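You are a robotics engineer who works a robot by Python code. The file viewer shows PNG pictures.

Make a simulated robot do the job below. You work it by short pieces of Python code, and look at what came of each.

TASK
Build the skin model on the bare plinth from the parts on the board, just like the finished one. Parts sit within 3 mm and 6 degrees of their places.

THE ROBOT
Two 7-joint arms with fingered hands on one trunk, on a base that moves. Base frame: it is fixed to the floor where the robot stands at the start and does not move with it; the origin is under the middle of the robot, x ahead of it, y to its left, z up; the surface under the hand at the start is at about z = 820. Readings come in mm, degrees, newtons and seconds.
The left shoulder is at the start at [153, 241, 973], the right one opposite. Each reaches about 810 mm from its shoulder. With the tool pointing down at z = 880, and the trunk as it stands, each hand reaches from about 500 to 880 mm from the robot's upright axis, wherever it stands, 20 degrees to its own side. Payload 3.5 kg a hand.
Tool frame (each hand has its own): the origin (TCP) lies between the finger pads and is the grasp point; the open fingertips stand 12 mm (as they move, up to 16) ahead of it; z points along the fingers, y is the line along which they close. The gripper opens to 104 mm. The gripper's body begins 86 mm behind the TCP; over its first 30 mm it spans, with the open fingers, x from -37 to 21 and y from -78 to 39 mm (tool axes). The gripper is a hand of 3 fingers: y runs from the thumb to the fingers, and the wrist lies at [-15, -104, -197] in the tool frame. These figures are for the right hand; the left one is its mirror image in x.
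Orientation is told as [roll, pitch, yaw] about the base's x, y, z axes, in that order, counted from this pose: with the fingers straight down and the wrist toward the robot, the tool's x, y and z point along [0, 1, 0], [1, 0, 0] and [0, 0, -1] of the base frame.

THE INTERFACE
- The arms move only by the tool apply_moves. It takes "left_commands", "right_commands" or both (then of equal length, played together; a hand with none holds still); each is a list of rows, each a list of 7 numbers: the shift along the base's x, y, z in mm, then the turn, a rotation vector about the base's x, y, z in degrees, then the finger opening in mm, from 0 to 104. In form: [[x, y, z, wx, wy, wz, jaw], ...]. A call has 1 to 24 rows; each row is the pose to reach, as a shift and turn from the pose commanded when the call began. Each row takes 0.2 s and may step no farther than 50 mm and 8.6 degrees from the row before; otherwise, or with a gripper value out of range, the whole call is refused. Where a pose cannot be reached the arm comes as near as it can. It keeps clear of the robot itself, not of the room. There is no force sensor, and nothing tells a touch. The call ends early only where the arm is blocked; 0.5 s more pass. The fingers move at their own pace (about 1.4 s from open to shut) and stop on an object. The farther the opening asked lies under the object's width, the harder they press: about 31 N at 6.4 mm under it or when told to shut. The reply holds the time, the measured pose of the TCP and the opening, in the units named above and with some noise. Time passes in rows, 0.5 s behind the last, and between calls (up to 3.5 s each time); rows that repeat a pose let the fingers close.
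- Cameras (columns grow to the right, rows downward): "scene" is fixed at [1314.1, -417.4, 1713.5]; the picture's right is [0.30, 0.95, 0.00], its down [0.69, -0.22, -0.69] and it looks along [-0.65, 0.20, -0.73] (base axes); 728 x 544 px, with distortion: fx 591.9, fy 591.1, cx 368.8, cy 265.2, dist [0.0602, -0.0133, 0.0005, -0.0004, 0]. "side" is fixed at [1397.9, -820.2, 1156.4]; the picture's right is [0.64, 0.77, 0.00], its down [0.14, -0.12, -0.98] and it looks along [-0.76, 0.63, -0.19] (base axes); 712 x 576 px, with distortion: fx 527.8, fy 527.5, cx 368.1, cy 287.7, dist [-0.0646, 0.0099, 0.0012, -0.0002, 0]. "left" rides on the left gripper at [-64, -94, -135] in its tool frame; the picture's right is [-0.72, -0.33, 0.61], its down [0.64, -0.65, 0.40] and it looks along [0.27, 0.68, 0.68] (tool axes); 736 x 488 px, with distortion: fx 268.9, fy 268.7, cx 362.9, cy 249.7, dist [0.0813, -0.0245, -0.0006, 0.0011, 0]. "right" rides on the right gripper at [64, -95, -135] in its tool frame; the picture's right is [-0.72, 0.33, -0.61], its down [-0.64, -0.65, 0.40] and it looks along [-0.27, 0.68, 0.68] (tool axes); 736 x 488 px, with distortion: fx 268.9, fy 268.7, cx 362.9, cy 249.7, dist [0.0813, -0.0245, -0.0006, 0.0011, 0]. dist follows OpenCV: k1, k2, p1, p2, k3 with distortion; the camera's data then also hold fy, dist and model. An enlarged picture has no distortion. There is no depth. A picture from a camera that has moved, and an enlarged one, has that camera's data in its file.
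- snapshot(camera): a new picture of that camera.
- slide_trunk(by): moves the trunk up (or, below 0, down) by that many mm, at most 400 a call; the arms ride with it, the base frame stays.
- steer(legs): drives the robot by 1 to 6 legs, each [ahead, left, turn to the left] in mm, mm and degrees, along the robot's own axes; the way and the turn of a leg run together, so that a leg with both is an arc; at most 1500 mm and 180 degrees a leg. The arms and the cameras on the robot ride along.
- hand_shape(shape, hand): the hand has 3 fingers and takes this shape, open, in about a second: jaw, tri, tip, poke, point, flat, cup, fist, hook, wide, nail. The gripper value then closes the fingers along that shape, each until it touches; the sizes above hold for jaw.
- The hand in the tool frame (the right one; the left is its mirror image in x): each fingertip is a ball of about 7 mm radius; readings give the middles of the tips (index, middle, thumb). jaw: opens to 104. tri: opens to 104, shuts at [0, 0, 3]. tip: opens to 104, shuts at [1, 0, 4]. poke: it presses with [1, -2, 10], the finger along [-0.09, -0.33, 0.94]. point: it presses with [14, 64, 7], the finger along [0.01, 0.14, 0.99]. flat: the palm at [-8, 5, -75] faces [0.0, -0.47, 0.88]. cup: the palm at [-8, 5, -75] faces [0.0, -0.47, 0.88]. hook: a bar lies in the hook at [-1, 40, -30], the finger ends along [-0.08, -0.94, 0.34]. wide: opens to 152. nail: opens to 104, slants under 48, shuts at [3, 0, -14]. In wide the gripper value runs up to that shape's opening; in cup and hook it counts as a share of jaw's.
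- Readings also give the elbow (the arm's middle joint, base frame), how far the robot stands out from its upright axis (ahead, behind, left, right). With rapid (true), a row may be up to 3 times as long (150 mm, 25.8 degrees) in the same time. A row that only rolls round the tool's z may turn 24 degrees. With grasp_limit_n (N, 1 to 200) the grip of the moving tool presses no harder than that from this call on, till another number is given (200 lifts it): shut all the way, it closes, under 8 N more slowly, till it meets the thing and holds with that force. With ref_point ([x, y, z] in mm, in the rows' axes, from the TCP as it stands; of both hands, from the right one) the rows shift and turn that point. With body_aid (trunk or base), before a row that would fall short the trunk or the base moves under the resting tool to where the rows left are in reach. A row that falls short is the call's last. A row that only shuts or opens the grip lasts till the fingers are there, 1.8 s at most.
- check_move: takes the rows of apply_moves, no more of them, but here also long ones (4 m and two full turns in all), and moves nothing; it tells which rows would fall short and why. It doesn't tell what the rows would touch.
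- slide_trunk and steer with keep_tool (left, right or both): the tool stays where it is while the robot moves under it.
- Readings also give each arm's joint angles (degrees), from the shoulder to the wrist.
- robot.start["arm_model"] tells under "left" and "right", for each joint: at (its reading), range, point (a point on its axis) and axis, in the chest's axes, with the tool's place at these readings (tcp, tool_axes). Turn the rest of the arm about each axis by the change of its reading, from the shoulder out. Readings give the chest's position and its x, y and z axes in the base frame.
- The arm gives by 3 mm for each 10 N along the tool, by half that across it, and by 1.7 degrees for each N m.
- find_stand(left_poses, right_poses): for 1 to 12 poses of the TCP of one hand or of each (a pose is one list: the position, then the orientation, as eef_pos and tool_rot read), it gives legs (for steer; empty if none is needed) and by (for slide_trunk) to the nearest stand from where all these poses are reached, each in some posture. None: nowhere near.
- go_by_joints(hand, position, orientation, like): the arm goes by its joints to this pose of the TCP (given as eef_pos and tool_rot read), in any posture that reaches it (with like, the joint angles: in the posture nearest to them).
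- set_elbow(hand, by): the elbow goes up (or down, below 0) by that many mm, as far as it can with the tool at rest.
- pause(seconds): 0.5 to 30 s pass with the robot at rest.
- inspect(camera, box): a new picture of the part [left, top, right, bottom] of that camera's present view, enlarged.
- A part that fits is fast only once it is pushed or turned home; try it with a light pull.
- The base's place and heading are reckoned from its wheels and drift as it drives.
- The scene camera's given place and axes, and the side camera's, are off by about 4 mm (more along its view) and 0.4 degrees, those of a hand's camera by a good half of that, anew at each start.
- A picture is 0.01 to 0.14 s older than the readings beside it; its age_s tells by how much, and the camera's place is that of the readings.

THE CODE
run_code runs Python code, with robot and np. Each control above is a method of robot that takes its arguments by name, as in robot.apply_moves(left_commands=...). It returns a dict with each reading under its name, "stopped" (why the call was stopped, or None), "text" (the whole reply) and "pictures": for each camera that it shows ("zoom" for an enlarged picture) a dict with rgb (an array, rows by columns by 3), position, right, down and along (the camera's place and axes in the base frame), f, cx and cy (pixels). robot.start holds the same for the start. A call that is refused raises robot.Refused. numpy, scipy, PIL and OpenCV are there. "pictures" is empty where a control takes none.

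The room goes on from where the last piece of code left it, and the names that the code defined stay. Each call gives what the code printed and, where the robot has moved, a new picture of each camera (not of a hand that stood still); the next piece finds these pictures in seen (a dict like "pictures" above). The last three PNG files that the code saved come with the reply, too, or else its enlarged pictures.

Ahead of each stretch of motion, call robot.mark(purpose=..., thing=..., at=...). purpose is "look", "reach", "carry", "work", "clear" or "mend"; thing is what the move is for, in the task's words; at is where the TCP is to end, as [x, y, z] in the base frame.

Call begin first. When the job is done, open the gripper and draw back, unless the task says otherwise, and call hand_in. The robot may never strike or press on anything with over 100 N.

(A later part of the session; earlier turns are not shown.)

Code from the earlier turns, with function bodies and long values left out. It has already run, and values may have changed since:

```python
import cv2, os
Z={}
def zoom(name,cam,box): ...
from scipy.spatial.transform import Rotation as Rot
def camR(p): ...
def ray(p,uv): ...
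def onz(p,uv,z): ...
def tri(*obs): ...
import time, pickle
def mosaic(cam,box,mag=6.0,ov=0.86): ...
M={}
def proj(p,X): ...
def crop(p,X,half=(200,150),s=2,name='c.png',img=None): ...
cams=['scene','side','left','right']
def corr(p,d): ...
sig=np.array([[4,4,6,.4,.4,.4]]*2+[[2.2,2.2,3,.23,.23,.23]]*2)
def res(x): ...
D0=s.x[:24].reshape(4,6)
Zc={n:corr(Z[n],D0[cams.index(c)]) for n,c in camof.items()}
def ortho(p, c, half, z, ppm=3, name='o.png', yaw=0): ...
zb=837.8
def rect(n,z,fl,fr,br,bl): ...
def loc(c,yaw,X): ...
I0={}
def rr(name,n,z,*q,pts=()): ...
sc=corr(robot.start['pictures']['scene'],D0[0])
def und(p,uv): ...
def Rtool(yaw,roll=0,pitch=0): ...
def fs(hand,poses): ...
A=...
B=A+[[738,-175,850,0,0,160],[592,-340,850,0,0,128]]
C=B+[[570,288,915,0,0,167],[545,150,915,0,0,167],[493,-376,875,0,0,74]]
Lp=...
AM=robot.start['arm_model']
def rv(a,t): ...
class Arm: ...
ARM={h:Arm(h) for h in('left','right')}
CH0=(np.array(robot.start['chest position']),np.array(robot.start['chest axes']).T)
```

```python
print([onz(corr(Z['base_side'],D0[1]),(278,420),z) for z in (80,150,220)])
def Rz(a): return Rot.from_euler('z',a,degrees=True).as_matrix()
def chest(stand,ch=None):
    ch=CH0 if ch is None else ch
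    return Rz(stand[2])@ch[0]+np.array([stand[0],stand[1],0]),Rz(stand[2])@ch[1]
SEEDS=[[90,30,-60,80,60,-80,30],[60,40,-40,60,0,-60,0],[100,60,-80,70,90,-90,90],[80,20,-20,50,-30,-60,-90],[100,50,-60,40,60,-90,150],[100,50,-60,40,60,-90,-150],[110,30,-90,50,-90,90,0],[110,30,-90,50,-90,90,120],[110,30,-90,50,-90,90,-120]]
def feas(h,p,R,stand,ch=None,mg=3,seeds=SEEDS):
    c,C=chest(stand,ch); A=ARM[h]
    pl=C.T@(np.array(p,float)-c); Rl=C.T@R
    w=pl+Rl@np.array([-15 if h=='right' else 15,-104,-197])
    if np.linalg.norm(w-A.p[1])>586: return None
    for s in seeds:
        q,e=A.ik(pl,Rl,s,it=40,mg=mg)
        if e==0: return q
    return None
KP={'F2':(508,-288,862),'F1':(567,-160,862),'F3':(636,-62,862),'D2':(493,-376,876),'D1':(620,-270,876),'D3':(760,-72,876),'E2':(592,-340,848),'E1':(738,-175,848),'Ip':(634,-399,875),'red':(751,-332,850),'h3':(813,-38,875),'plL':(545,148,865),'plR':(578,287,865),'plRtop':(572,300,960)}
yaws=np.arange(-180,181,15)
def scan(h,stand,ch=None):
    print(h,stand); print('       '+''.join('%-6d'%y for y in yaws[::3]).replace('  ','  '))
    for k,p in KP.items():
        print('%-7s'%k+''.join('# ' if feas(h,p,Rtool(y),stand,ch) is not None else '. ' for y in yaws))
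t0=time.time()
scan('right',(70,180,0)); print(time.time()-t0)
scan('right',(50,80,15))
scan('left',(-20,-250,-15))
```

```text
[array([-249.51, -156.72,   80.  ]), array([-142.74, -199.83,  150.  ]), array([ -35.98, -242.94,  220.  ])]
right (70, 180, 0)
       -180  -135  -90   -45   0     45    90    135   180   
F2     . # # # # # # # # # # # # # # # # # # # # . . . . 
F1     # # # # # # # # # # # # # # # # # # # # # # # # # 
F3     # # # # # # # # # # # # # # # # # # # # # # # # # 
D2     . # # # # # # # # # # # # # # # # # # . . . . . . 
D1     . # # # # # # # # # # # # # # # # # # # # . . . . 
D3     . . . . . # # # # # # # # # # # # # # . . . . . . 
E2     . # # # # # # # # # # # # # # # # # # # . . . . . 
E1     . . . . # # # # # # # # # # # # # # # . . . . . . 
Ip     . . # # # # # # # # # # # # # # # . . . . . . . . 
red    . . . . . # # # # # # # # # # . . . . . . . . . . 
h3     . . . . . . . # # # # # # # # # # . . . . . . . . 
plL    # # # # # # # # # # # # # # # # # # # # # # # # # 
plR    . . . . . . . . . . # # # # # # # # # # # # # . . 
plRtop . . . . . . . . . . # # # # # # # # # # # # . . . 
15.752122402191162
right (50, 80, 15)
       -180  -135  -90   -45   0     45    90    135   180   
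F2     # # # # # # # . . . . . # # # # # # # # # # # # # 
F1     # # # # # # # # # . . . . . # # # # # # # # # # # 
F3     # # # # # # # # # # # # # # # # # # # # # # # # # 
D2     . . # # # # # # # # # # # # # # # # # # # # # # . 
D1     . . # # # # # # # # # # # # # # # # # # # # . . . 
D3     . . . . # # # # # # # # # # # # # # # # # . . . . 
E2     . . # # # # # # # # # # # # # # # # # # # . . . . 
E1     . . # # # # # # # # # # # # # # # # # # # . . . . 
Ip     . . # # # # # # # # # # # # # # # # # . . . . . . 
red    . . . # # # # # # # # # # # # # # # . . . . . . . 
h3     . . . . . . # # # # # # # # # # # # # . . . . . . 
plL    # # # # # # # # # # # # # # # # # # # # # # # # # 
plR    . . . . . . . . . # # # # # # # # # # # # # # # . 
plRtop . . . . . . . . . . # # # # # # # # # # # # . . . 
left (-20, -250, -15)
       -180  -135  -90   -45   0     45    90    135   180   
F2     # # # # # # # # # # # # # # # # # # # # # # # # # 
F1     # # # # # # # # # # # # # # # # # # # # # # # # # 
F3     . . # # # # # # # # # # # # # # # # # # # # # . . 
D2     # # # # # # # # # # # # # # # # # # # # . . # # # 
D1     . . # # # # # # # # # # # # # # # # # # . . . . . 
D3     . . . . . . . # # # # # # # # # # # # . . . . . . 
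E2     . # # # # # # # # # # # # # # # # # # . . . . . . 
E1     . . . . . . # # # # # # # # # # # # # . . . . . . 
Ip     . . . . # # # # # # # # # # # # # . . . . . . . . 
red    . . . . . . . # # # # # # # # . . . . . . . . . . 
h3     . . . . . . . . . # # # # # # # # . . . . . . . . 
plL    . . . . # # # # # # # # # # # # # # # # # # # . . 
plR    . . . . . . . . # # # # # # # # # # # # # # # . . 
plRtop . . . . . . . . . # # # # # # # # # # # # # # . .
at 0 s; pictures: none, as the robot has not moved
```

```python
src=r'''
import numpy as np, cv2
from scipy.spatial.transform import Rotation as Rot
from scipy.ndimage import gaussian_filter1d
from PIL import Image
S={}      # name -> array
PRI={}    # name -> (mean, sigma)
def par(n,v,sig=None,mean=None):
    S[n]=np.atleast_1d(np.array(v,float)).copy()
    if sig is not None: PRI[n]=(S[n].copy() if mean is None else np.array(mean,float),np.broadcast_to(np.array(sig,float),S[n].shape).copy())
def camR(p):
    u,s,vt=np.linalg.svd(np.array([p['right'],p['down'],p['along']],float)); return u@vt
def rotv(v): return cv2.Rodrigues(np.radians(np.array(v,float)))[0]
def T_of(v):
    T=np.eye(4);T[:3,:3]=rotv([v[3],v[4],0])@rotv([0,0,v[5]]);T[:3,3]=v[:3];return T
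def v_of(T):
    z=T[:3,2];ax=np.cross([0,0,1.],z);s=np.linalg.norm(ax);a=np.degrees(np.arctan2(s,z[2]))
    w=ax/s*a if s>1e-12 else np.zeros(3)
    R=rotv(w).T@T[:3,:3]
    return np.r_[T[:3,3],w[:2],np.degrees(np.arctan2(R[1,0],R[0,0]))]
class Geo:
    def __init__(g): g.P=[];g.T=[];g.r=[];g.h=[];g.tag=[];g.box=[];g.w=[]
    def seg(g,A,B,n,r=0,tag='',w=1):
        A=np.array(A,float);B=np.array(B,float);L=np.linalg.norm(B-A);t=(B-A)/L
        f=(np.arange(n)+0.5)/n; m=min(0.8,L*0.15)
        pts=A+np.outer(m+f*(L-2*m),t)
        for rr in ([0] if r==0 else [r,-r]):
            g.P.append(pts);g.T.append(np.tile(t,(n,1)));g.r+= [rr]*n;g.h+=[(L-2*m)/n/2]*n;g.tag+=[tag]*n;g.w+=[w]*n
    def circ(g,C,r,n=10,tag='',w=0.6,ax=2):
        a=(np.arange(n)+.5)*2*np.pi/n
        p=np.c_[r*np.cos(a),r*np.sin(a),0*a];t=np.c_[-np.sin(a),np.cos(a),0*a]
        if ax==0: p=p[:,[2,0,1]];t=t[:,[2,0,1]]
        g.P.append(np.array(C)+p);g.T.append(t);g.r+=[0]*n;g.h+=[0.45]*n;g.tag+=[tag]*n;g.w+=[w]*n
    def loop(g,pts,ns,tag='',r=0,w=1):
        for i in range(len(pts)): 
            if ns[i%len(ns)]: g.seg(pts[i],pts[(i+1)%len(pts)],ns[i%len(ns)],r,tag,w)
    def cuboid(g,lo,hi,n,r=0,wb=1,occ=True,wv=1):
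        if occ:g.box.append((lo,hi))
        x0,y0,z0=np.array(lo)+r;x1,y1,z1=np.array(hi)-r
        c=[(x0,y0),(x1,y0),(x1,y1),(x0,y1)]
        g.loop([(x,y,z1) for x,y in c],n[:2],'top',r)
        if wb: g.loop([(x,y,z0) for x,y in c],n[:2],'bot',r,wb)
        for x,y in c: g.seg((x,y,z0),(x,y,z1),n[2],r,'vert',wv)
    def done(g):
        g.P=np.concatenate(g.P);g.T=np.concatenate(g.T);g.r=np.array(g.r,float);g.h=np.array(g.h);g.tag=np.array(g.tag);g.w=np.array(g.w,float);g.box=np.array(g.box,float).reshape(-1,2,3);return g
DIMS={'F':['dL','dF','dFh'],'D':['dL','dD'],'E':['dL','dE'],'I':['dI'],'A':['dI'],'P':['dP','dPin'],'B':['dB'],'V':['dV'],'H':['dH']}
_gc={}
def geo(kind):
    key=(kind,)+tuple(np.concatenate([S[d] for d in DIMS[kind[0]]]))
    if key in _gc: return _gc[key]
    if len(_gc)>3000:_gc.clear()
    g=Geo();k=kind[0]
    if k in 'FDE': i=int(kind[1])-1;L=S['dL'][i]
    if k=='F':
        W,H,sy,sr,s1,s2,s3=S['dF'];sx=(s1,s2,s3)[i]
        g.cuboid((-L/2,-W/2,0),(L/2,W/2,H),(8,7,4),wb=0.5)
        for x in(-sx,sx):
            g.seg((x,sy,H+1),(x,sy,H+7),2,sr,'stud',0.7); g.box.append(((x-3.2,sy-3.2,H),(x+3.2,sy+3.2,H+10)))
        h=S['dFh'];a=h[0]/2
        if i!=1:
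            for x,y in (((h[3],h[1]),(h[4],h[2])) if i==0 else ((h[5],h[1]),(h[6],h[2]))):
                g.loop([(x-a,y-a,H),(x+a,y-a,H),(x+a,y+a,H),(x-a,y+a,H)],[1],'hole')
    if k=='D':
        W,H,px,pw,yb,yf,ow,fl=S['dD'];y0=-W/2;y1=W/2
        o=[(-L/2,y0)];ns=[]
        for c in(-px,px):
            o+=[(c-ow/2,y0),(c-ow/2,yf),(c-pw/2,yf),(c-pw/2,yb),(c+pw/2,yb),(c+pw/2,yf),(c+ow/2,yf),(c+ow/2,y0)];ns+=[1,0,0,2,3,2,0,0]
        o+=[(L/2,y0),(L/2,y1),(-L/2,y1)];ns+=[1,5,8,5]
        g.loop([(x,y,H) for x,y in o],ns,'top')
        c4=[(-L/2,y0),(L/2,y0),(L/2,y1),(-L/2,y1)]
        g.loop([(x,y,0) for x,y in c4],[8,5],'bot',0,0.7)
        for x,y in c4: g.seg((x,y,0),(x,y,H),6,0,'vert')
        for c in(-px,px):
            for sg in(-1,1): g.seg((c+sg*ow/2,y0,fl),(c+sg*ow/2,y0,H),4,0,'slot',0.4)
            g.seg((c-ow/2,y0,fl),(c+ow/2,y0,fl),2,0,'floor',0.5)
        g.box+=[((-L/2,yb,0),(L/2,y1,H)),((-L/2,y0,0),(L/2,y1,fl)),((-L/2,y0,0),(-px-pw/2,y1,H)),((px+pw/2,y0,0),(L/2,y1,H)),((-px+pw/2,y0,0),(px-pw/2,y1,H)),
                ((-L/2,y0,0),(-px-ow/2,yf,H)),((px+ow/2,y0,0),(L/2,yf,H)),((-px+ow/2,y0,0),(px-ow/2,yf,H))]
    if k=='E':
        W,H,hx,hy,hr=S['dE']
        g.cuboid((-L/2,-W/2,0),(L/2,W/2,H),(8,5,2),wb=0.5)
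        g.circ(((-hx if i==0 else hx),hy,H),hr,10,'hole')
    if k in 'IA':   # origin at the middle of the top face
        w,d,H,r,hr,hy=S['dI']
        g.cuboid((-w/2,-d/2,-H),(w/2,d/2,0),(3,2,7),r=r,wb=0.7)
        if k=='A': g.circ((0,hy,0),hr,10,'hole',0.4)
    if k=='P':      # origin at the middle of the top face
        L,W,H,r=S['dP'];g.cuboid((-L/2,-W/2,-H),(L/2,W/2,0),(20,10,2),r=r,wb=0.3)
        d=S['dPin']
        for x in d[2:]:
            g.seg((x,d[0],1),(x,d[0],7.5),2,d[1],'pin',0.6)
    if k=='B':
        L,W,H=S['dB'];g.cuboid((-L/2,-W/2,-H),(L/2,W/2,0),(30,22,1),wb=0)
    if k=='V':      # origin on the axis of the tube
        L,r,lr,xb,xr,lb,lrd=S['dV'];x,l=(xb,lb) if kind=='Vb' else (xr,lrd)
        g.seg((-L/2+2,0,0),(L/2-2,0,0),24,r,'tube');g.box.append(((-L/2,-r*.75,-r*.75),(L/2,r*.75,r*.75)))
        for sx in(-1,1):
            g.seg((sx*x,0,-r),(sx*x,0,-l+1),6 if kind=='Vb' else 4,lr,'leg')
    if k=='H':      # origin at the tip
        r,l,z1,r2,z2=S['dH']
        g.seg((0,0,-z1),(0,0,-l+2),8,r,'shaft'); g.seg((0,0,-z2+1),(0,0,-z2-1),1,r2,'neck',0.5); g.box.append(((-r*.7,-r*.7,-l),(r*.7,r*.7,-8)))
        g.circ((0,0,0),1.1,4,'tip',0.25)
    _gc[key]=g.done();return g
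class Inst:
    def __init__(o,name,kind,pose,deps=None): 
        o.name=name;o.kind=kind
        if isinstance(pose,str): o.deps=[pose];o.T=lambda:T_of(S[pose])
        else: o.deps=list(deps);o.T=pose
        o.skip=()
class View:
    def __init__(v,name,p,cal,noise=None):
        v.name=name;v.p=p;v.R0=camR(p);v.c0=np.array(p['position'],float);v.deps=[cal]+([noise] if noise else []);v.m={};v.insts=[];v.occ=[];v.caps=[];v.w=1.0;v.mask=None
    def cam(v):
        d=sum(S[n] for n in v.deps); return rotv(d[3:])@v.R0, v.c0+v.R0.T@d[:3]
    def pic(v):
        R,c=v.cam();q=dict(v.p);q['position']=c;q['right'],q['down'],q['along']=R;return q
    def proj(v,X,Rc=None):
        R,c=Rc or v.cam();Y=(X-c)@R.T;p=v.p
        return np.c_[p['cx']+p['f']*Y[:,0]/Y[:,2],p['cy']+p['f']*Y[:,1]/Y[:,2]],Y[:,2]
def wpts(o,c,idx=slice(None)):
    g=geo(o.kind);T=o.T();P=g.P[idx]@T[:3,:3].T+T[:3,3];t=g.T[idx]@T[:3,:3].T
    n=np.cross(t,P-c);n/=np.linalg.norm(n,axis=1)[:,None]+1e-9
    return P+n*g.r[idx][:,None],t
def hidden(P,c,insts,own,grow=0.8,caps=()):
    h=np.zeros(len(P),bool)
    for o in insts:
        g=geo(o.kind);T=o.T();Pl=(P-T[:3,3])@T[:3,:3];cl=(c-T[:3,3])@T[:3,:3];d=cl-Pl;d[np.abs(d)<1e-9]=1e-9
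        if o is own: e=-0.12 if o.kind[0] not in 'IAP' else -0.75*(S['dI'][3] if o.kind[0]!='P' else S['dP'][3])
        else: e=-0.12
        dist=np.linalg.norm(d,axis=1)
        for lo,hi in g.box:
            for ee,tm in (((e,0),) if o is own else ((e,0),(grow,4.0))):
                a=(lo-ee-Pl)/d;b=(hi+ee-Pl)/d
                t0=np.minimum(a,b).max(1);t1=np.maximum(a,b).min(1)
                h|=(t1>t0)&(t1>0)&(t0<1)&((t0*dist>tm) if tm else True)
    for A,B,r in caps:
        d=c-P;dl=np.linalg.norm(d,axis=1);d=d/dl[:,None]
        for X in np.linspace(A,B,max(2,int(np.linalg.norm(B-A)/3))):
            s=((X-P)*d).sum(1).clip(0,dl); h|=np.linalg.norm(P+d*s[:,None]-X,axis=1)<r
    return h
def measure(v,o,rng=1.5,thr=5,minpx=3):
    Rc=v.cam();c=Rc[1];g=geo(o.kind);P,t=wpts(o,c)
    uv,z=v.proj(P,Rc);img=v.p['rgb'];H,W=img.shape[:2]
    ok=(z>20)&(uv[:,0]>6)&(uv[:,0]<W-7)&(uv[:,1]>6)&(uv[:,1]<H-7)&~np.isin(g.tag,o.skip)
    al=list(v.insts)+list(v.occ)
    if o not in al: al.append(o)
    for f in(-.7,0,.7):
        i=np.where(ok)[0]
        if len(i): ok[i]&=~hidden(P[i]+t[i]*(f*g.h[i])[:,None],c,al,o,caps=v.caps)
    idx=np.where(ok)[0];out=[]
    for i in idx:
        ab,_=v.proj(np.array([P[i]-t[i]*g.h[i],P[i]+t[i]*g.h[i]]),Rc);tv=(ab[1]-ab[0])/2;tl=np.linalg.norm(tv)
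        if tl<0.5: continue
        n=np.array([-tv[1],tv[0]])/tl
        dP=np.cross(t[i],P[i]-c);dP/=np.linalg.norm(dP); ppm=abs((v.proj((P[i]+dP)[None],Rc)[0][0]-uv[i])@n)
        r=max(minpx,rng*ppm);s=np.arange(-int(r)-5,int(r)+5.1,0.5);k=np.linspace(-1,1,int(min(25,max(3,2*tl))))
        q=(uv[i]+s[None,:,None]*n+k[:,None,None]*tv).astype(np.float32)
        if q[...,0].min()<1 or q[...,1].min()<1 or q[...,0].max()>W-2 or q[...,1].max()>H-2: continue
        if v.mask is not None and v.mask[int(uv[i,1]),int(uv[i,0])]: continue
        pr=cv2.remap(img,q[...,0],q[...,1],cv2.INTER_LINEAR).astype(float)
        if (pr.max(2)==0).mean()>0.2: continue
        gr=np.linalg.norm(gaussian_filter1d(pr.mean(0),1.6,axis=0,order=1),axis=1)*2
        pk=np.where((gr[1:-1]>gr[:-2])&(gr[1:-1]>=gr[2:])&(np.abs(s[1:-1])<=r)&(gr[1:-1]>thr))[0]+1
        if not len(pk): continue
        j=pk[np.argmax(gr[pk]*np.exp(-0.5*(s[pk]/r)**2))]
        off=s[j]+0.5*0.5*(gr[j-1]-gr[j+1])/(gr[j-1]-2*gr[j]+gr[j+1])
        sg=np.hypot(0.35,0.06*ppm)*np.sqrt(1+(12/gr[j])**2)
        out.append((i,*(uv[i]+off*n),*n,g.w[i]/sg,ppm))
    v.m[o]=np.array(out).reshape(-1,7)
def resid(v,o):
    m=v.m[o];Rc=v.cam();P,_=wpts(o,Rc[1],m[:,0].astype(int));uv,_=v.proj(P,Rc)
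    return ((uv-m[:,1:3])*m[:,3:5]).sum(1)
def solve(views,free,it=4,c=1.5,extra=(),only=None):
    off={};n=0
    for k in free: off[k]=n;n+=len(S[k])
    for _ in range(it):
        A=np.eye(n)*1e-6;b=np.zeros(n)
        def add(fun,deps,w,rob):
            deps=[d for d in dict.fromkeys(deps) if d in off]
            if not deps: return
            r=fun()*w;J=[];ii=[]
            for d in deps:
                for j in range(len(S[d])):
                    x=S[d][j];S[d][j]=x+1e-3;J.append((fun()*w-r)/1e-3);S[d][j]=x;ii.append(off[d]+j)
            J=np.array(J);ww=1/(1+(r/c)**2) if rob else np.ones(len(r))
            A[np.ix_(ii,ii)]+=(J*ww)@J.T;b[ii]-=(J*ww)@r
        for v in views:
            for o,m in v.m.items():
                if len(m) and (only is None or o in only): add(lambda:resid(v,o),v.deps+o.deps+DIMS[o.kind[0]],m[:,5]*v.w,True)
        for fun,deps in extra: add(fun,deps,1.0,False)
        for k in free:
            if k in PRI:
                mu,sg=PRI[k];i=np.arange(len(mu))+off[k];A[i,i]+=1/sg**2;b[i]-=(S[k]-mu)/sg**2
        dx=np.linalg.solve(A,b)
        for k in free: S[k]+=dx[off[k]:off[k]+len(S[k])]
    sd=np.sqrt(np.diag(np.linalg.inv(A)))
    return {k:sd[off[k]:off[k]+len(S[k])] for k in free}
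def fit(views,free,rngs=(2.5,1.5,0.9),extra=(),it=3,only=None):
    for r in rngs:
        for v in views:
            for o in v.insts:
                if only is None or o in only: measure(v,o,r)
        sd=solve(views,free,it,c=1.2+r,extra=extra,only=only)
    return sd
def report(views):
    for v in views:
        print(v.name,' '.join('%s:%d/%.2f'%(o.name,len(m),np.median(np.abs(resid(v,o))/m[:,6])) for o,m in v.m.items() if len(m)))
def overlay(v,X=None,half=(300,220),s=2,name='ov.png',meas=True):
    Rc=v.cam();img=v.p['rgb']
    if X is None: x0=y0=0;w,h=int(img.shape[1]*s),int(img.shape[0]*s)
    else:
        u=v.proj(np.array([X],float),Rc)[0][0];x0=int(u[0]-half[0]);y0=int(u[1]-half[1]);w,h=int(2*half[0]*s),int(2*half[1]*s)
    im=cv2.warpAffine(img,np.array([[s,0,-x0*s],[0,s,-y0*s]],float),(w,h),flags=cv2.INTER_CUBIC)
    f=lambda u:tuple(int(round(a)) for a in ((u-[x0,y0])*s*16).clip(-1e6,1e6))
    al=list(v.insts)+list(v.occ)
    for o in v.insts:
        g=geo(o.kind);P,t=wpts(o,Rc[1]);vis=~hidden(P,Rc[1],al,o,caps=v.caps)
        a,z=v.proj(P-t*g.h[:,None]*.55,Rc);b,_=v.proj(P+t*g.h[:,None]*.55,Rc)
        for i in np.where(vis&(z>20))[0]: cv2.line(im,f(a[i]),f(b[i]),(0,255,0),1,cv2.LINE_AA,4)
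        if meas and o in v.m:
            for m in v.m[o]: cv2.circle(im,f(m[1:3]),20,(255,0,255),-1,cv2.LINE_AA,4)
    if name: Image.fromarray(im).save(name)
    return im
'''
open('vis.py','w').write(src)
import sys, importlib; sys.path.insert(0,os.getcwd())
import vis; importlib.reload(vis)
from vis import S,PRI,par,Inst,View,T_of,v_of,rotv,geo,fit,solve,measure,report,overlay,resid
for c,d,sg in zip(cams,D0,sig): par('cal:'+c,d,sg,np.zeros(6))
par('dL',[62,70,78],1)
par('dF',[60,34,19.2,4,17,21,25],1); par('dFh',[6.2,-15.5,-24.7,11.2,-12.9,-2.9,21.3],1)
par('dD',[40,48,15,23.2,-2,-17.3,18.5,6],1); par('dE',[40,16,15,-9.6,4.6],1)
par('dI',[22,14,50,1,4.3,0],[.5,.5,1,.1,1,.3]); par('dP',[250,103,20,1],[2,2,2,.2]); par('dPin',[12,4,-91.9,-57.8,-28.6,13.2,41.8,91.5],1)
par('dB',[489,333,14],5); par('dV',[200,4,2.7,64,88,28,18],[1,1,1,1,1,.1,.1]); par('dH',[3.5,70,30,2.5,8],[1,.1,.1,1,.1])
par('zb',837.8,5); par('zI',43,3); par('zH',58.3,3)
OB={}
def onboard(name,kind,x,y,yaw,dz=None):
    k='b:'+name; par(k,[x,y,yaw],[3,3,3])
    OB[name]=Inst(name,kind,lambda:T_of([S[k][0],S[k][1],S['zb'][0]+(S[dz][0] if dz else 0),0,0,S[k][2]]),[k,'zb']+([dz] if dz else []))
for n in ['F1','F2','F3','D1','D2','D3','E1','E2','E3']: 
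    c,y=I0[n]; onboard(n,n,c[0]+(1 if n[0]=='E' else 0),c[1]-(.3 if n[0]=='E' else 0),y)
for n in ['Ip','Ia','Iy','Ib','Ic','It']:
    c,y=I0[n]; onboard(n,'A' if n in('Ia','Ib','Ic') else 'I',c[0]+1,c[1]-.2,74.6,'zI')
for n,xy in zip(['H1','H2','H3'],[(784.1,-144.7),(798.4,-91.5),(812.5,-38.4)]): onboard(n,'H',*xy,0,'zH')
par('zVb',20.4,2);par('zVr',10.3,2)
onboard('Vb','Vb',710.6,-321.2,74.8,'zVb'); onboard('Vr','Vr',751,-332.3,74.8,'zVr')
bc=np.array([[739.1,-469],[863.1,-16.4],[422.6,-400.9],[558.7,68.1]])
print(onz(Z['cB'],(1210,33),837.8),onz(Z['cR'],(1033,840),837.8),onz(Z['cR'],(428,62),837.8))
par('PL',[560.2,221.9,844,0,0,77.2],[3,3,3,.02,.02,3]); OB['PL']=Inst('PL','P','PL')
V0={n:View(n,p,'cal:'+p['cam']) for n,p in M.items()}
for v in V0.values(): v.insts=list(OB.values())
overlay(V0['sc0'],[660,-230,860],(760,480),1.2,'ov.png'); overlay(V0['sd0'],[660,-230,860],(900,300),1.1,'ov2.png')
```

```text
[559.53  66.96 837.8 ] [ 738.96 -468.92  837.8 ] [862.33 -17.54 837.8 ]
at 0 s; pictures: ov.png, ov2.png
```

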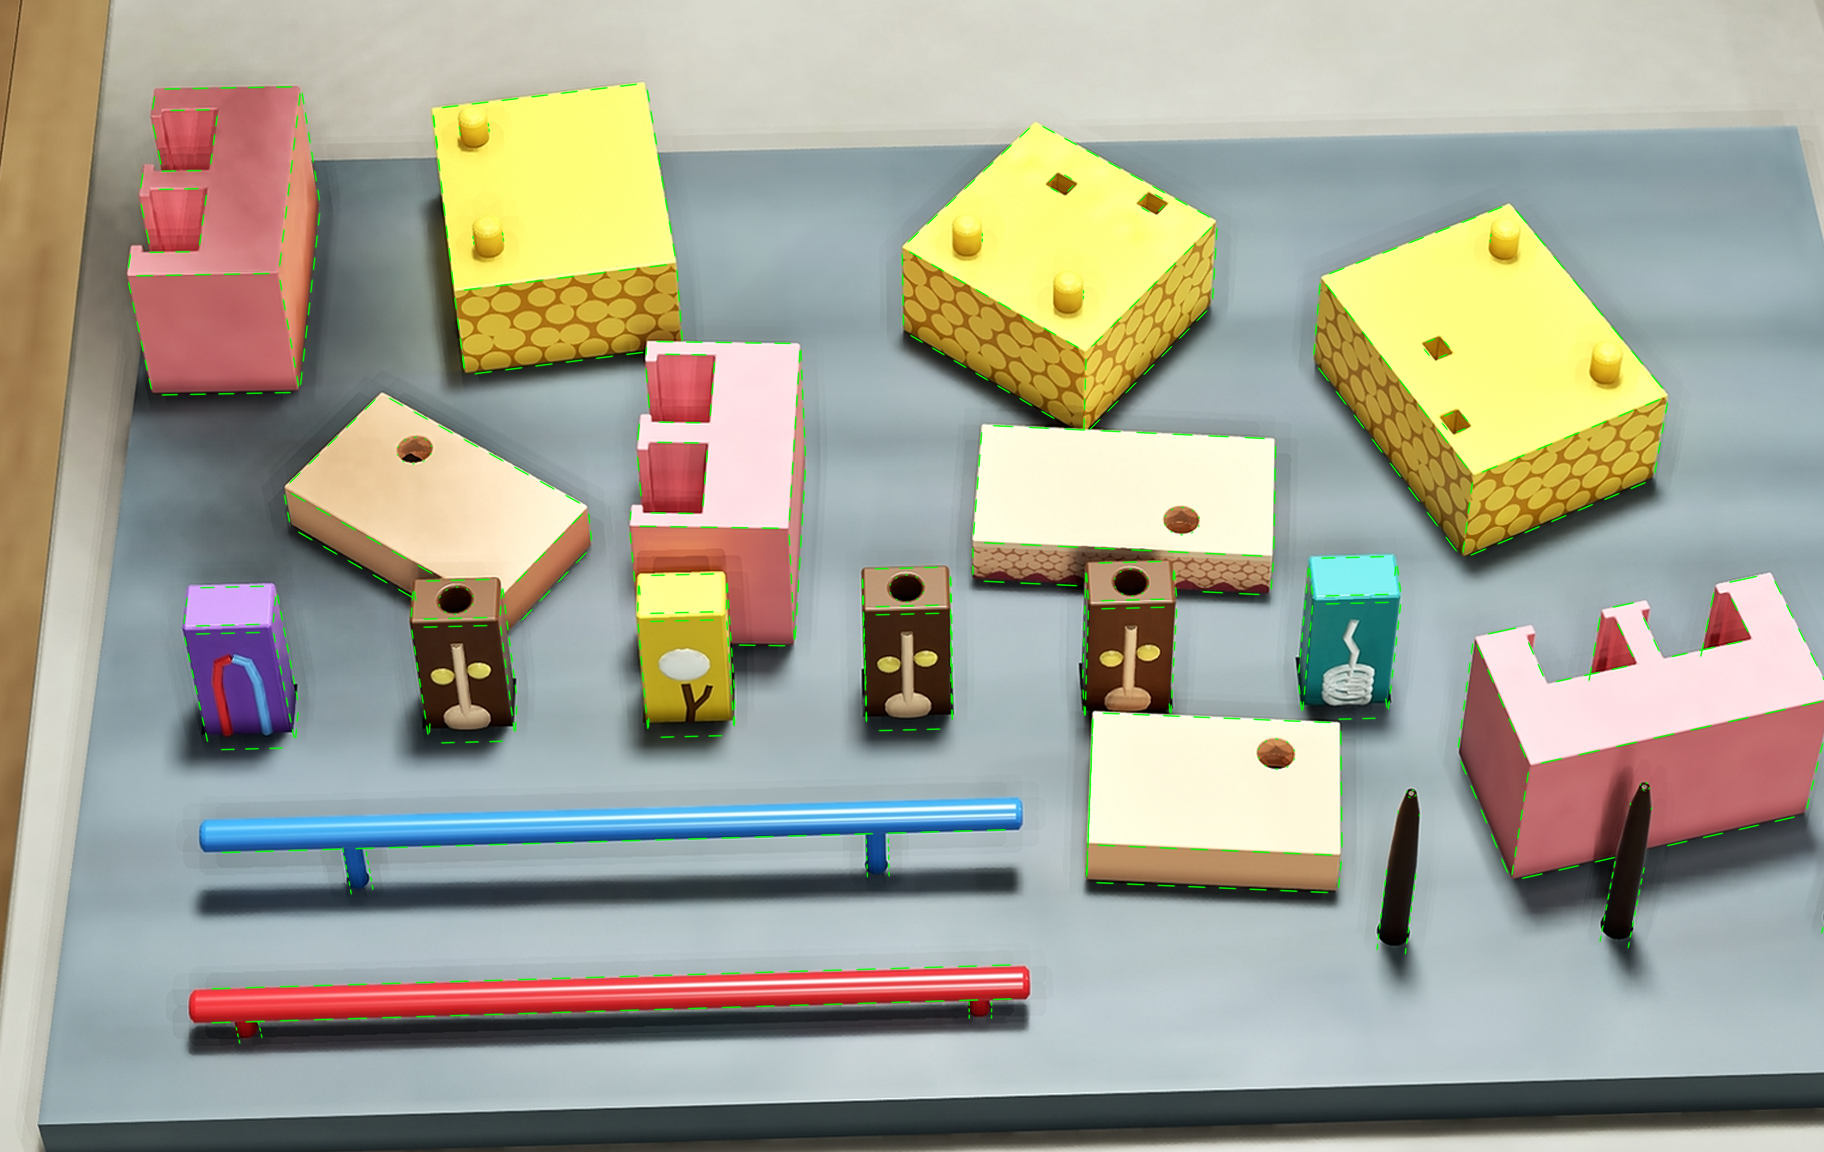

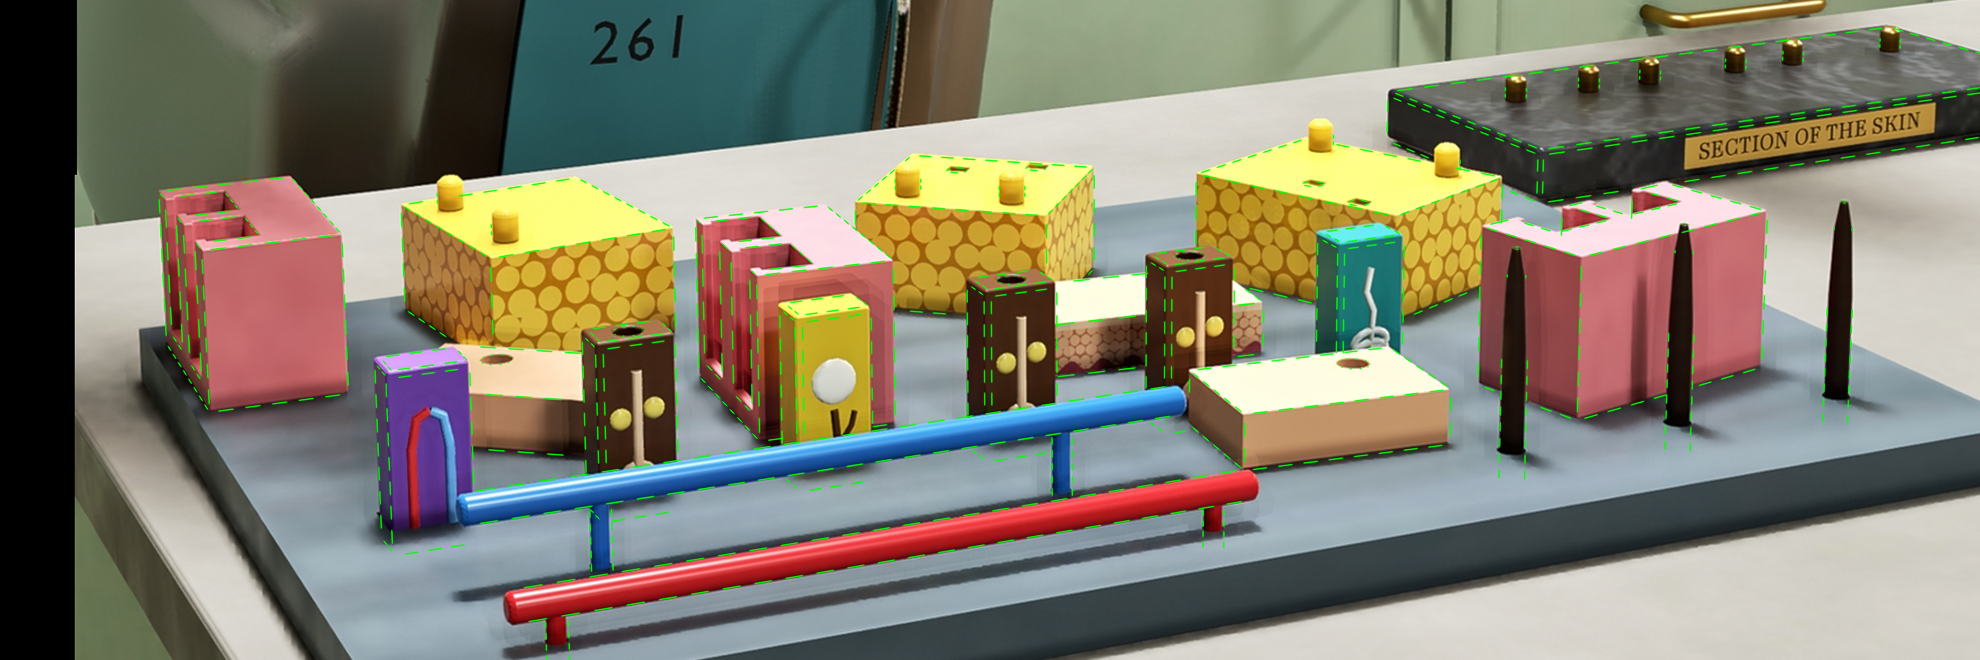

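```python
src=src.replace("        if occ:g.box.append((lo,hi))\n","""        if r==0:g.box.append((lo,hi))
        else:
            for e in 1-np.eye(3): g.box.append((np.array(lo)+e*r,np.array(hi)-e*r))
""").replace("if o is own: e=-0.12 if o.kind[0] not in 'IAP' else -0.75*(S['dI'][3] if o.kind[0]!='P' else S['dP'][3])","if o is own: e=-0.12 if o.kind[0] not in 'IAP' else -0.03")
def reload_vis():
    global vis,Inst,View,geo,fit,solve,measure,report,overlay,resid,par
    open('vis.py','w').write(src)
    s0,p0=vis.S,vis.PRI
    exec(compile(src.replace("S={} ","pass ").replace("PRI={} ","pass "),'vis.py','exec'),vis.__dict__)
    geo,fit,solve,measure,report,overlay,resid,par=vis.geo,vis.fit,vis.solve,vis.measure,vis.report,vis.overlay,vis.resid,vis.par
reload_vis()
b1,b2,b3=np.array([739,-469]),np.array([862.8,-16.8]),np.array([559.5,67])
par('dB',[np.linalg.norm(b2-b1),np.linalg.norm(b3-b2),14],3); onboard('BD','B',*((b1+b3)/2),74.7)
def free6(name,kind,x,y,z,yaw,sg):
    k='b:'+name; par(k,[x,y,z,0,0,yaw],sg); OB[name]=Inst(name,kind,k)
for n in ['Ip','Ia','Iy','Ib','Ic','It']:
    x,y,_=S['b:'+n]; free6(n,OB[n].kind,x,y,880.3,74.6,[3,3,1,2,2,3])
for n in ['H1','H2','H3']:
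    x,y,_=S['b:'+n]; free6(n,'H',x,y,896,0,[3,3,2,2,2,.01])
# finished model
par('PF',[941,158,844,0,0,-14],[5,5,3,.02,.02,3])
fr,fl=np.array([1040.3,122.8]),np.array([835.6,174.5]); c=(fr+fl)/2+Rz(-14.1)[:2,:2]@np.array([0,37.3]); S['PF'][:2]=c; S['PF'][5]=-14.1
FIN={'PF':Inst('PF','P','PF')}; FIN['PF'].skip=('pin',)
XS=[-74.6,-8,66.6]
def fin(name,kind,v):
    k='f:'+name; par(k,v,[1.5,1.5,1.5]); FIN['f'+name]=Inst('f'+name,kind,lambda:T_of(S['PF'])@T_of(np.r_[S[k],0,0,0]),[k,'PF'])
for i in range(3):
    fin('F%d'%(i+1),'F%d'%(i+1),[XS[i],-7.2,0]); fin('D%d'%(i+1),'D%d'%(i+1),[XS[i],3,34]); fin('E%d'%(i+1),'E%d'%(i+1),[XS[i],3,82])
    fin('H%d'%(i+1),'H',[XS[i]+(-15 if i==0 else 15),-6.6,144]); FIN['fF%d'%(i+1)].skip=('stud',)
fin('Vb','Vb',[0,-22.7,53.5]); fin('Vr','Vr',[0,-32,43.3])
for v in V0.values(): v.insts=list(OB.values())+(list(FIN.values()) if v.name in('sc0','sd0') else [])
# mask the hands in the hand cameras' pictures
def handmask(v,polys):
    m=np.zeros(v.p['rgb'].shape[:2],np.uint8)
    p0=robot.start['pictures'][v.p['cam']]
    for poly in polys:
        q=np.array([und(p0,u) for u in poly]); q=(q-[p0['cx'],p0['cy']])/p0['f']*v.p['f']+[v.p['cx'],v.p['cy']]
        cv2.fillPoly(m,[q.astype(np.int32)],1)
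    v.mask=m
handmask(V0['r0'],[[(293,425),(294,385),(320,355),(400,260),(450,300),(400,400),(310,432)],[(360,230),(400,200),(420,260),(380,268)]])
handmask(V0['l0'],[[(330,300),(420,365),(442,405),(430,432),(375,420),(330,390)],[(320,210),(365,230),(355,268),(320,265)]])
free=[k for k in S if k not in('zI','zH')]
t0=time.time(); sd=fit(list(V0.values()),free,(2.2,1.4,0.9,0.8)); print(time.time()-t0)
report(V0.values())
for k in free: print(k,S[k],sd[k])
overlay(V0['sd0'],[940,160,900],(430,330),1.8,'ov.png'); overlay(V0['r0'],[640,-230,860],(520,640),1.3,'ov2.png')
```

```text
40.13612914085388
sc0 F1:66/0.09 F2:55/0.05 F3:67/0.07 D1:63/0.06 D2:70/0.09 D3:68/0.05 E1:55/0.05 E2:45/0.06 E3:45/0.04 Ip:25/0.08 Ia:35/0.07 Iy:25/0.07 Ib:30/0.16 Ic:35/0.08 It:25/0.07 H1:16/0.04 H2:16/0.17 H3:16/0.08 Vb:36/0.10 Vr:51/0.06 PL:88/0.06 BD:92/0.06 PF:25/0.02 fF1:26/0.15 fD1:15/0.12 fE1:44/0.12 fH1:10/0.03 fF2:24/0.18 fD2:17/0.08 fE2:45/0.09 fH2:10/0.03 fF3:40/0.09 fD3:37/0.10 fE3:51/0.04 fH3:10/0.06 fVb:56/0.05 fVr:50/0.13
sd0 F1:54/0.11 F2:47/0.08 F3:49/0.13 D1:81/0.09 D2:86/0.11 D3:62/0.10 E1:50/0.13 E2:17/0.12 E3:10/0.07 Ip:22/0.07 Ia:23/0.09 Iy:15/0.03 Ib:23/0.07 Ic:22/0.09 It:15/0.05 H1:14/0.05 H2:14/0.05 H3:14/0.02 Vb:64/0.06 Vr:56/0.08 PL:79/0.05 BD:66/0.04 PF:24/0.09 fF1:34/0.14 fD1:17/0.23 fE1:41/0.18 fH1:8/0.04 fF2:26/0.16 fD2:17/0.16 fE2:42/0.15 fH2:8/0.03 fF3:45/0.18 fD3:37/0.10 fE3:50/0.14 fH3:8/0.03 fVb:50/0.14 fVr:52/0.03
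r0 F1:69/0.06 F2:61/0.06 F3:69/0.09 D1:86/0.12 D2:64/0.09 D3:81/0.09 E1:46/0.03 E2:53/0.05 E3:53/0.11 Ip:19/0.05 Ia:35/0.17 Iy:9/0.02 Ib:35/0.06 Ic:26/0.08 It:17/0.10 H1:16/0.11 H2:4/0.38 H3:8/0.15 Vb:36/0.42 Vr:28/0.43 PL:2/0.14 BD:78/0.04
l0 F1:45/0.12 F3:67/0.11 D1:8/0.05 D3:81/0.07 E1:38/0.06 E3:53/0.06 Iy:6/0.08 Ib:27/0.04 Ic:25/0.04 It:18/0.05 H1:16/0.09 H2:4/0.13 H3:13/0.04 Vb:20/0.17 Vr:19/0.10 PL:94/0.06 BD:54/0.06
cal:scene [-0.97 -2.11  1.69  0.06 -0.06  0.06] [1.27 0.55 1.78 0.01 0.07 0.07]
cal:side [-2.32 -5.7  -0.66  0.03 -0.11 -0.14] [1.69 0.42 1.71 0.01 0.09 0.02]
cal:left [ 2.64  0.36  3.69  0.16  0.24 -0.02] [0.85 0.61 0.84 0.06 0.04 0.06]
cal:right [-2.02  0.74  1.26  0.15 -0.19  0.06] [0.68 0.63 0.88 0.06 0.04 0.06]
dL [61.93 69.96 77.64] [0.1  0.12 0.13]
dF [59.74 33.53 19.03  3.92 16.99 21.17 25.19] [0.1  0.06 0.05 0.03 0.06 0.22 0.1 ]
dFh [  6.03 -15.37 -24.44  10.79 -12.75  -2.58  21.52] [0.06 0.06 0.06 0.11 0.08 0.09 0.09]
dD [ 39.61  47.62  14.97  23.05  -1.88 -17.3   17.95   6.3 ] [0.07 0.08 0.03 0.06 0.02 1.   0.1  0.13]
dE [39.84 15.62 14.97 -9.43  4.61] [0.07 0.03 0.04 0.04 0.02]
dI [21.8  13.76 50.    0.91  4.2  -0.02] [0.04 0.08 1.   0.06 0.04 0.07]
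dP [249.4  103.45  19.25   1.27] [0.41 0.18 0.13 0.12]
dPin [ 11.98   3.84 -91.59 -57.69 -28.96  13.06  41.83  91.71] [0.07 0.04 0.18 0.16 0.14 0.12 0.14 0.2 ]
dB [469.42 314.71  14.  ] [0.76 0.51 3.  ]
dV [200.     3.92   2.39  63.94  87.89  28.    18.  ] [1.   0.01 0.02 0.11 0.15 0.1  0.1 ]
dH [ 3.34 70.   30.    2.5   8.  ] [0.01 0.1  0.1  1.   0.1 ]
zb [837.57] [0.38]
b:F1 [ 567.58 -160.78 -144.88] [0.61 0.6  0.1 ]
b:F2 [ 508.56 -287.95  172.63] [0.66 0.66 0.1 ]
b:F3 [636.45 -62.54   9.89] [0.63 0.61 0.1 ]
b:D1 [ 620.15 -270.32  -18.37] [0.6 0.6 0.1]
b:D2 [ 493.21 -376.34  -15.73] [0.71 0.72 0.1 ]
b:D3 [759.84 -71.81 -92.41] [0.64 0.63 0.1 ]
b:E1 [ 739.11 -176.09 -110.44] [0.6  0.59 0.11]
b:E2 [ 592.85 -340.38 -141.72] [0.64 0.64 0.12]
b:E3 [ 643.8  -167.24   69.11] [0.59 0.58 0.11]
b:Ip [ 634.46 -399.34  880.58    0.06   -0.07   74.99] [0.68 0.68 0.37 0.14 0.31 0.31]
b:Ia [ 649.26 -345.31  880.45   -0.09    0.15   74.35] [0.64 0.63 0.37 0.14 0.36 0.29]
b:Iy [ 664.02 -291.32  880.6    -0.04   -0.29   75.12] [0.61 0.6  0.37 0.15 0.23 0.33]
b:Ib [ 678.66 -237.38  880.41   -0.21   -0.21   74.68] [0.59 0.59 0.37 0.14 0.18 0.3 ]
b:Ic [ 693.52 -183.46  880.37   -0.15   -0.09   75.23] [0.59 0.58 0.37 0.13 0.21 0.3 ]
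b:It [ 708.31 -129.49  880.5    -0.2    -0.19   74.67] [0.61 0.59 0.37 0.13 0.21 0.32]
b:H1 [ 783.99 -145.03  895.67    0.05    0.17   -0.  ] [0.65 0.63 0.45 0.2  0.27 0.01]
b:H2 [798.24 -92.16 895.67  -0.15  -0.42   0.  ] [0.68 0.67 0.44 0.32 0.32 0.01]
b:H3 [812.77 -39.05 895.66  -0.03  -0.14   0.  ] [0.71 0.69 0.44 0.26 0.28 0.01]
zVb [20.37] [0.04]
zVr [10.29] [0.03]
b:Vb [ 710.98 -321.94   74.71] [0.63 0.62 0.1 ]
b:Vr [ 751.31 -333.     74.7 ] [0.64 0.64 0.1 ]
PL [559.81 222.15 842.84  -0.    -0.01  77.17] [0.93 0.9  0.39 0.01 0.02 0.1 ]
b:BD [ 649.74 -201.63   74.69] [0.59 0.58 0.09]
PF [947.09 183.64 843.23   0.03  -0.   -14.04] [0.98 0.96 0.39 0.02 0.01 0.1 ]
f:F1 [-73.66  -7.06   1.09] [0.18 0.15 0.13]
f:D1 [-74.21   3.1   34.97] [0.38 0.34 0.17]
f:E1 [-74.11   3.26  82.67] [0.18 0.15 0.17]
f:H1 [-90.16  -5.85 144.32] [0.34 0.3  0.42]
f:F2 [-6.49 -7.71  2.15] [0.13 0.15 0.13]
f:D2 [-7.79  3.26 34.95] [0.16 0.17 0.15]
f:E2 [-7.69  3.23 82.67] [0.13 0.15 0.17]
f:H2 [  6.71  -6.04 144.57] [0.29 0.32 0.42]
f:F3 [66.6  -7.02  0.8 ] [0.15 0.15 0.13]
f:D3 [66.57  3.15 35.04] [0.16 0.16 0.15]
f:E3 [66.64  3.05 82.82] [0.16 0.15 0.17]
f:H3 [ 81.39  -6.06 144.59] [0.3  0.36 0.42]
f:Vb [ -0.2  -22.36  53.86] [0.13 0.14 0.14]
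f:Vr [ -0.12 -31.46  43.77] [0.13 0.15 0.13]
at 0 s; pictures: ov.png, ov2.png
```

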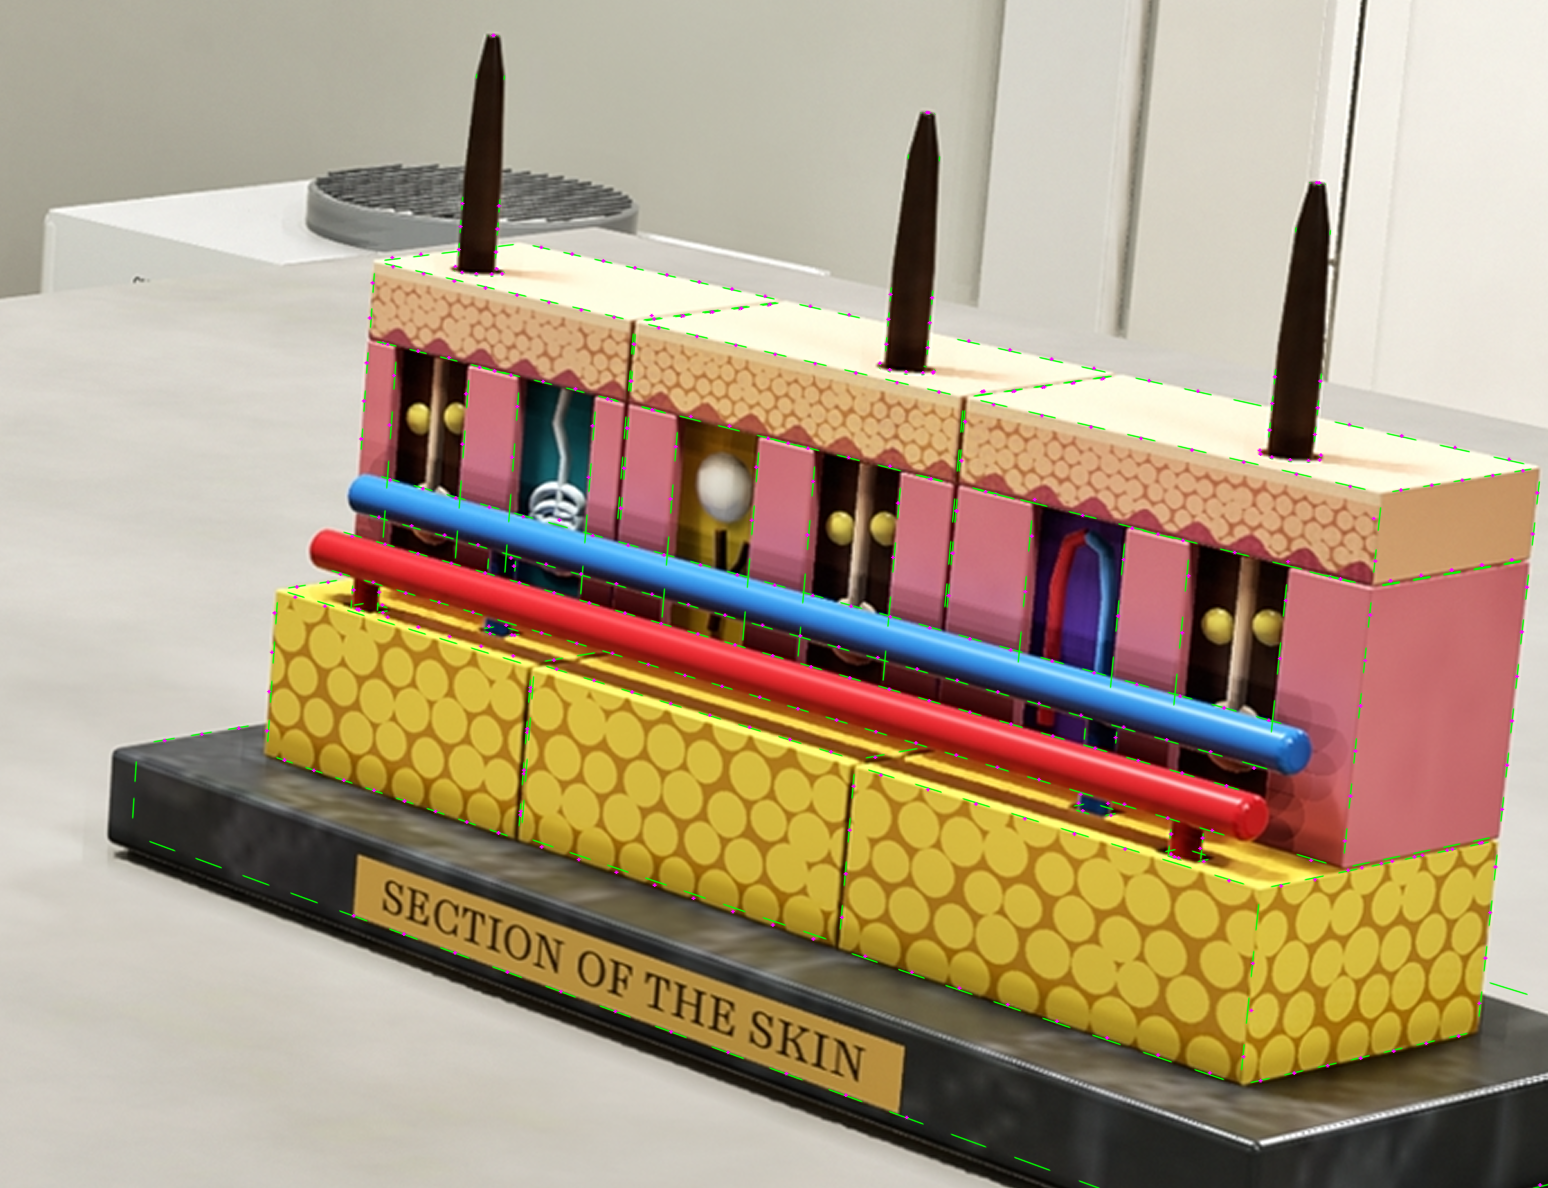

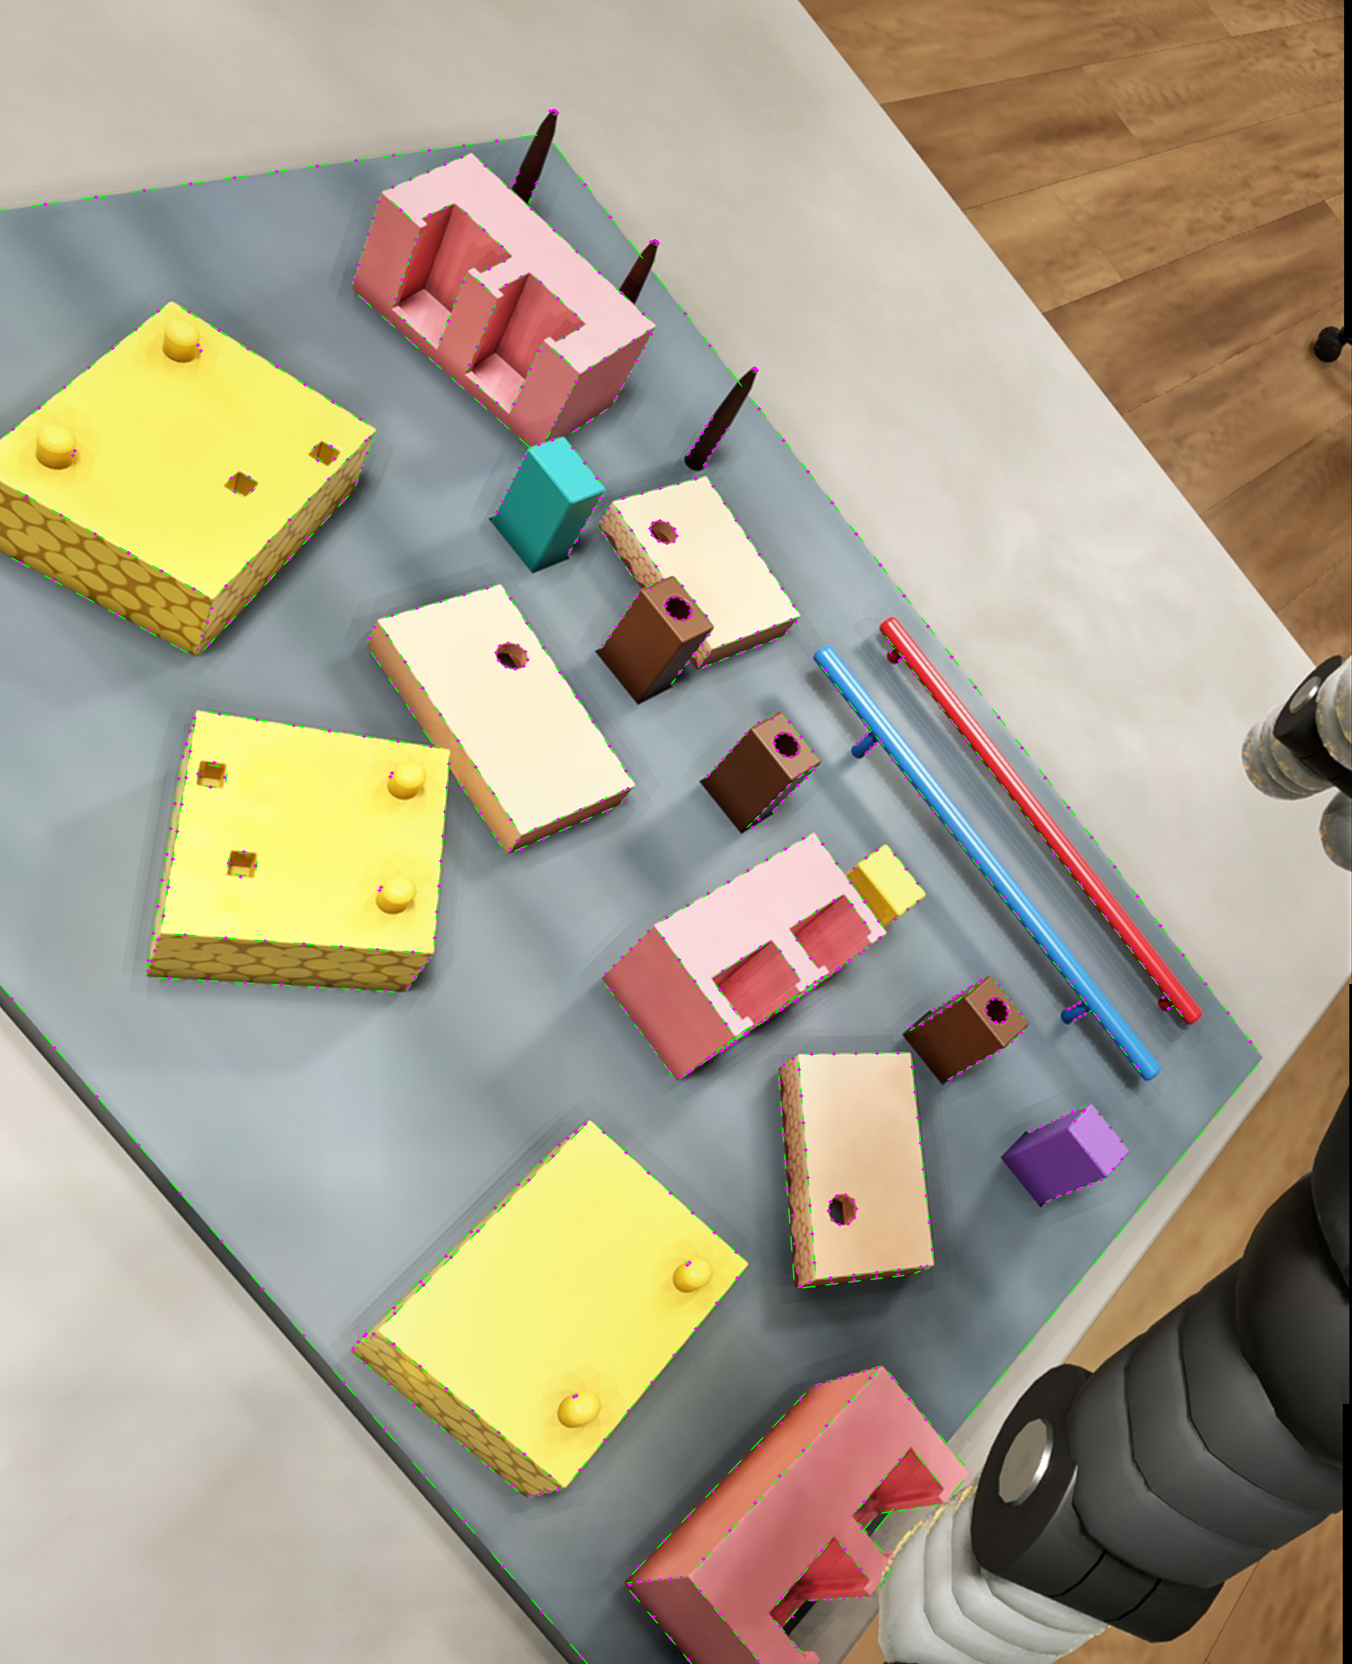

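```python
for nm,a,b in [('FL',(124,352),(53,687)),]:
    print(nm,tri(('fcc',a),('fsc',b)))
Vs=V0['sc0'].pic();Vd=V0['sd0'].pic()
def zc(n,cam): return corr(Z[n],S['cal:'+cam])
Tpf=T_of(S['PF'])
for nm,a,b in [('FL',(307,137),(46,340)),('FR',(446,494),(487,491)),('BR',(625,486),(644,457))]:
    X,e=tri((zc('fin_scene','scene'),a),(zc('fin_side','side'),b)); print(nm,X,e,(np.linalg.inv(Tpf)@np.r_[X,1])[:3])
```

```text
FL (array([812.46, 158.5 , 843.29]), array([0.23, 0.23]))
FL [813.2  155.87 842.89] [0.49 0.49] [-123.15  -59.41   -0.32]
FR [1053.26   96.51  843.81] [0.19 0.19] [124.13 -58.77   0.63]
BR [1078.21  196.04  842.39] [0.22 0.22] [124.19  43.84  -0.85]
at 0 s; pictures: none, as the robot has not moved
```

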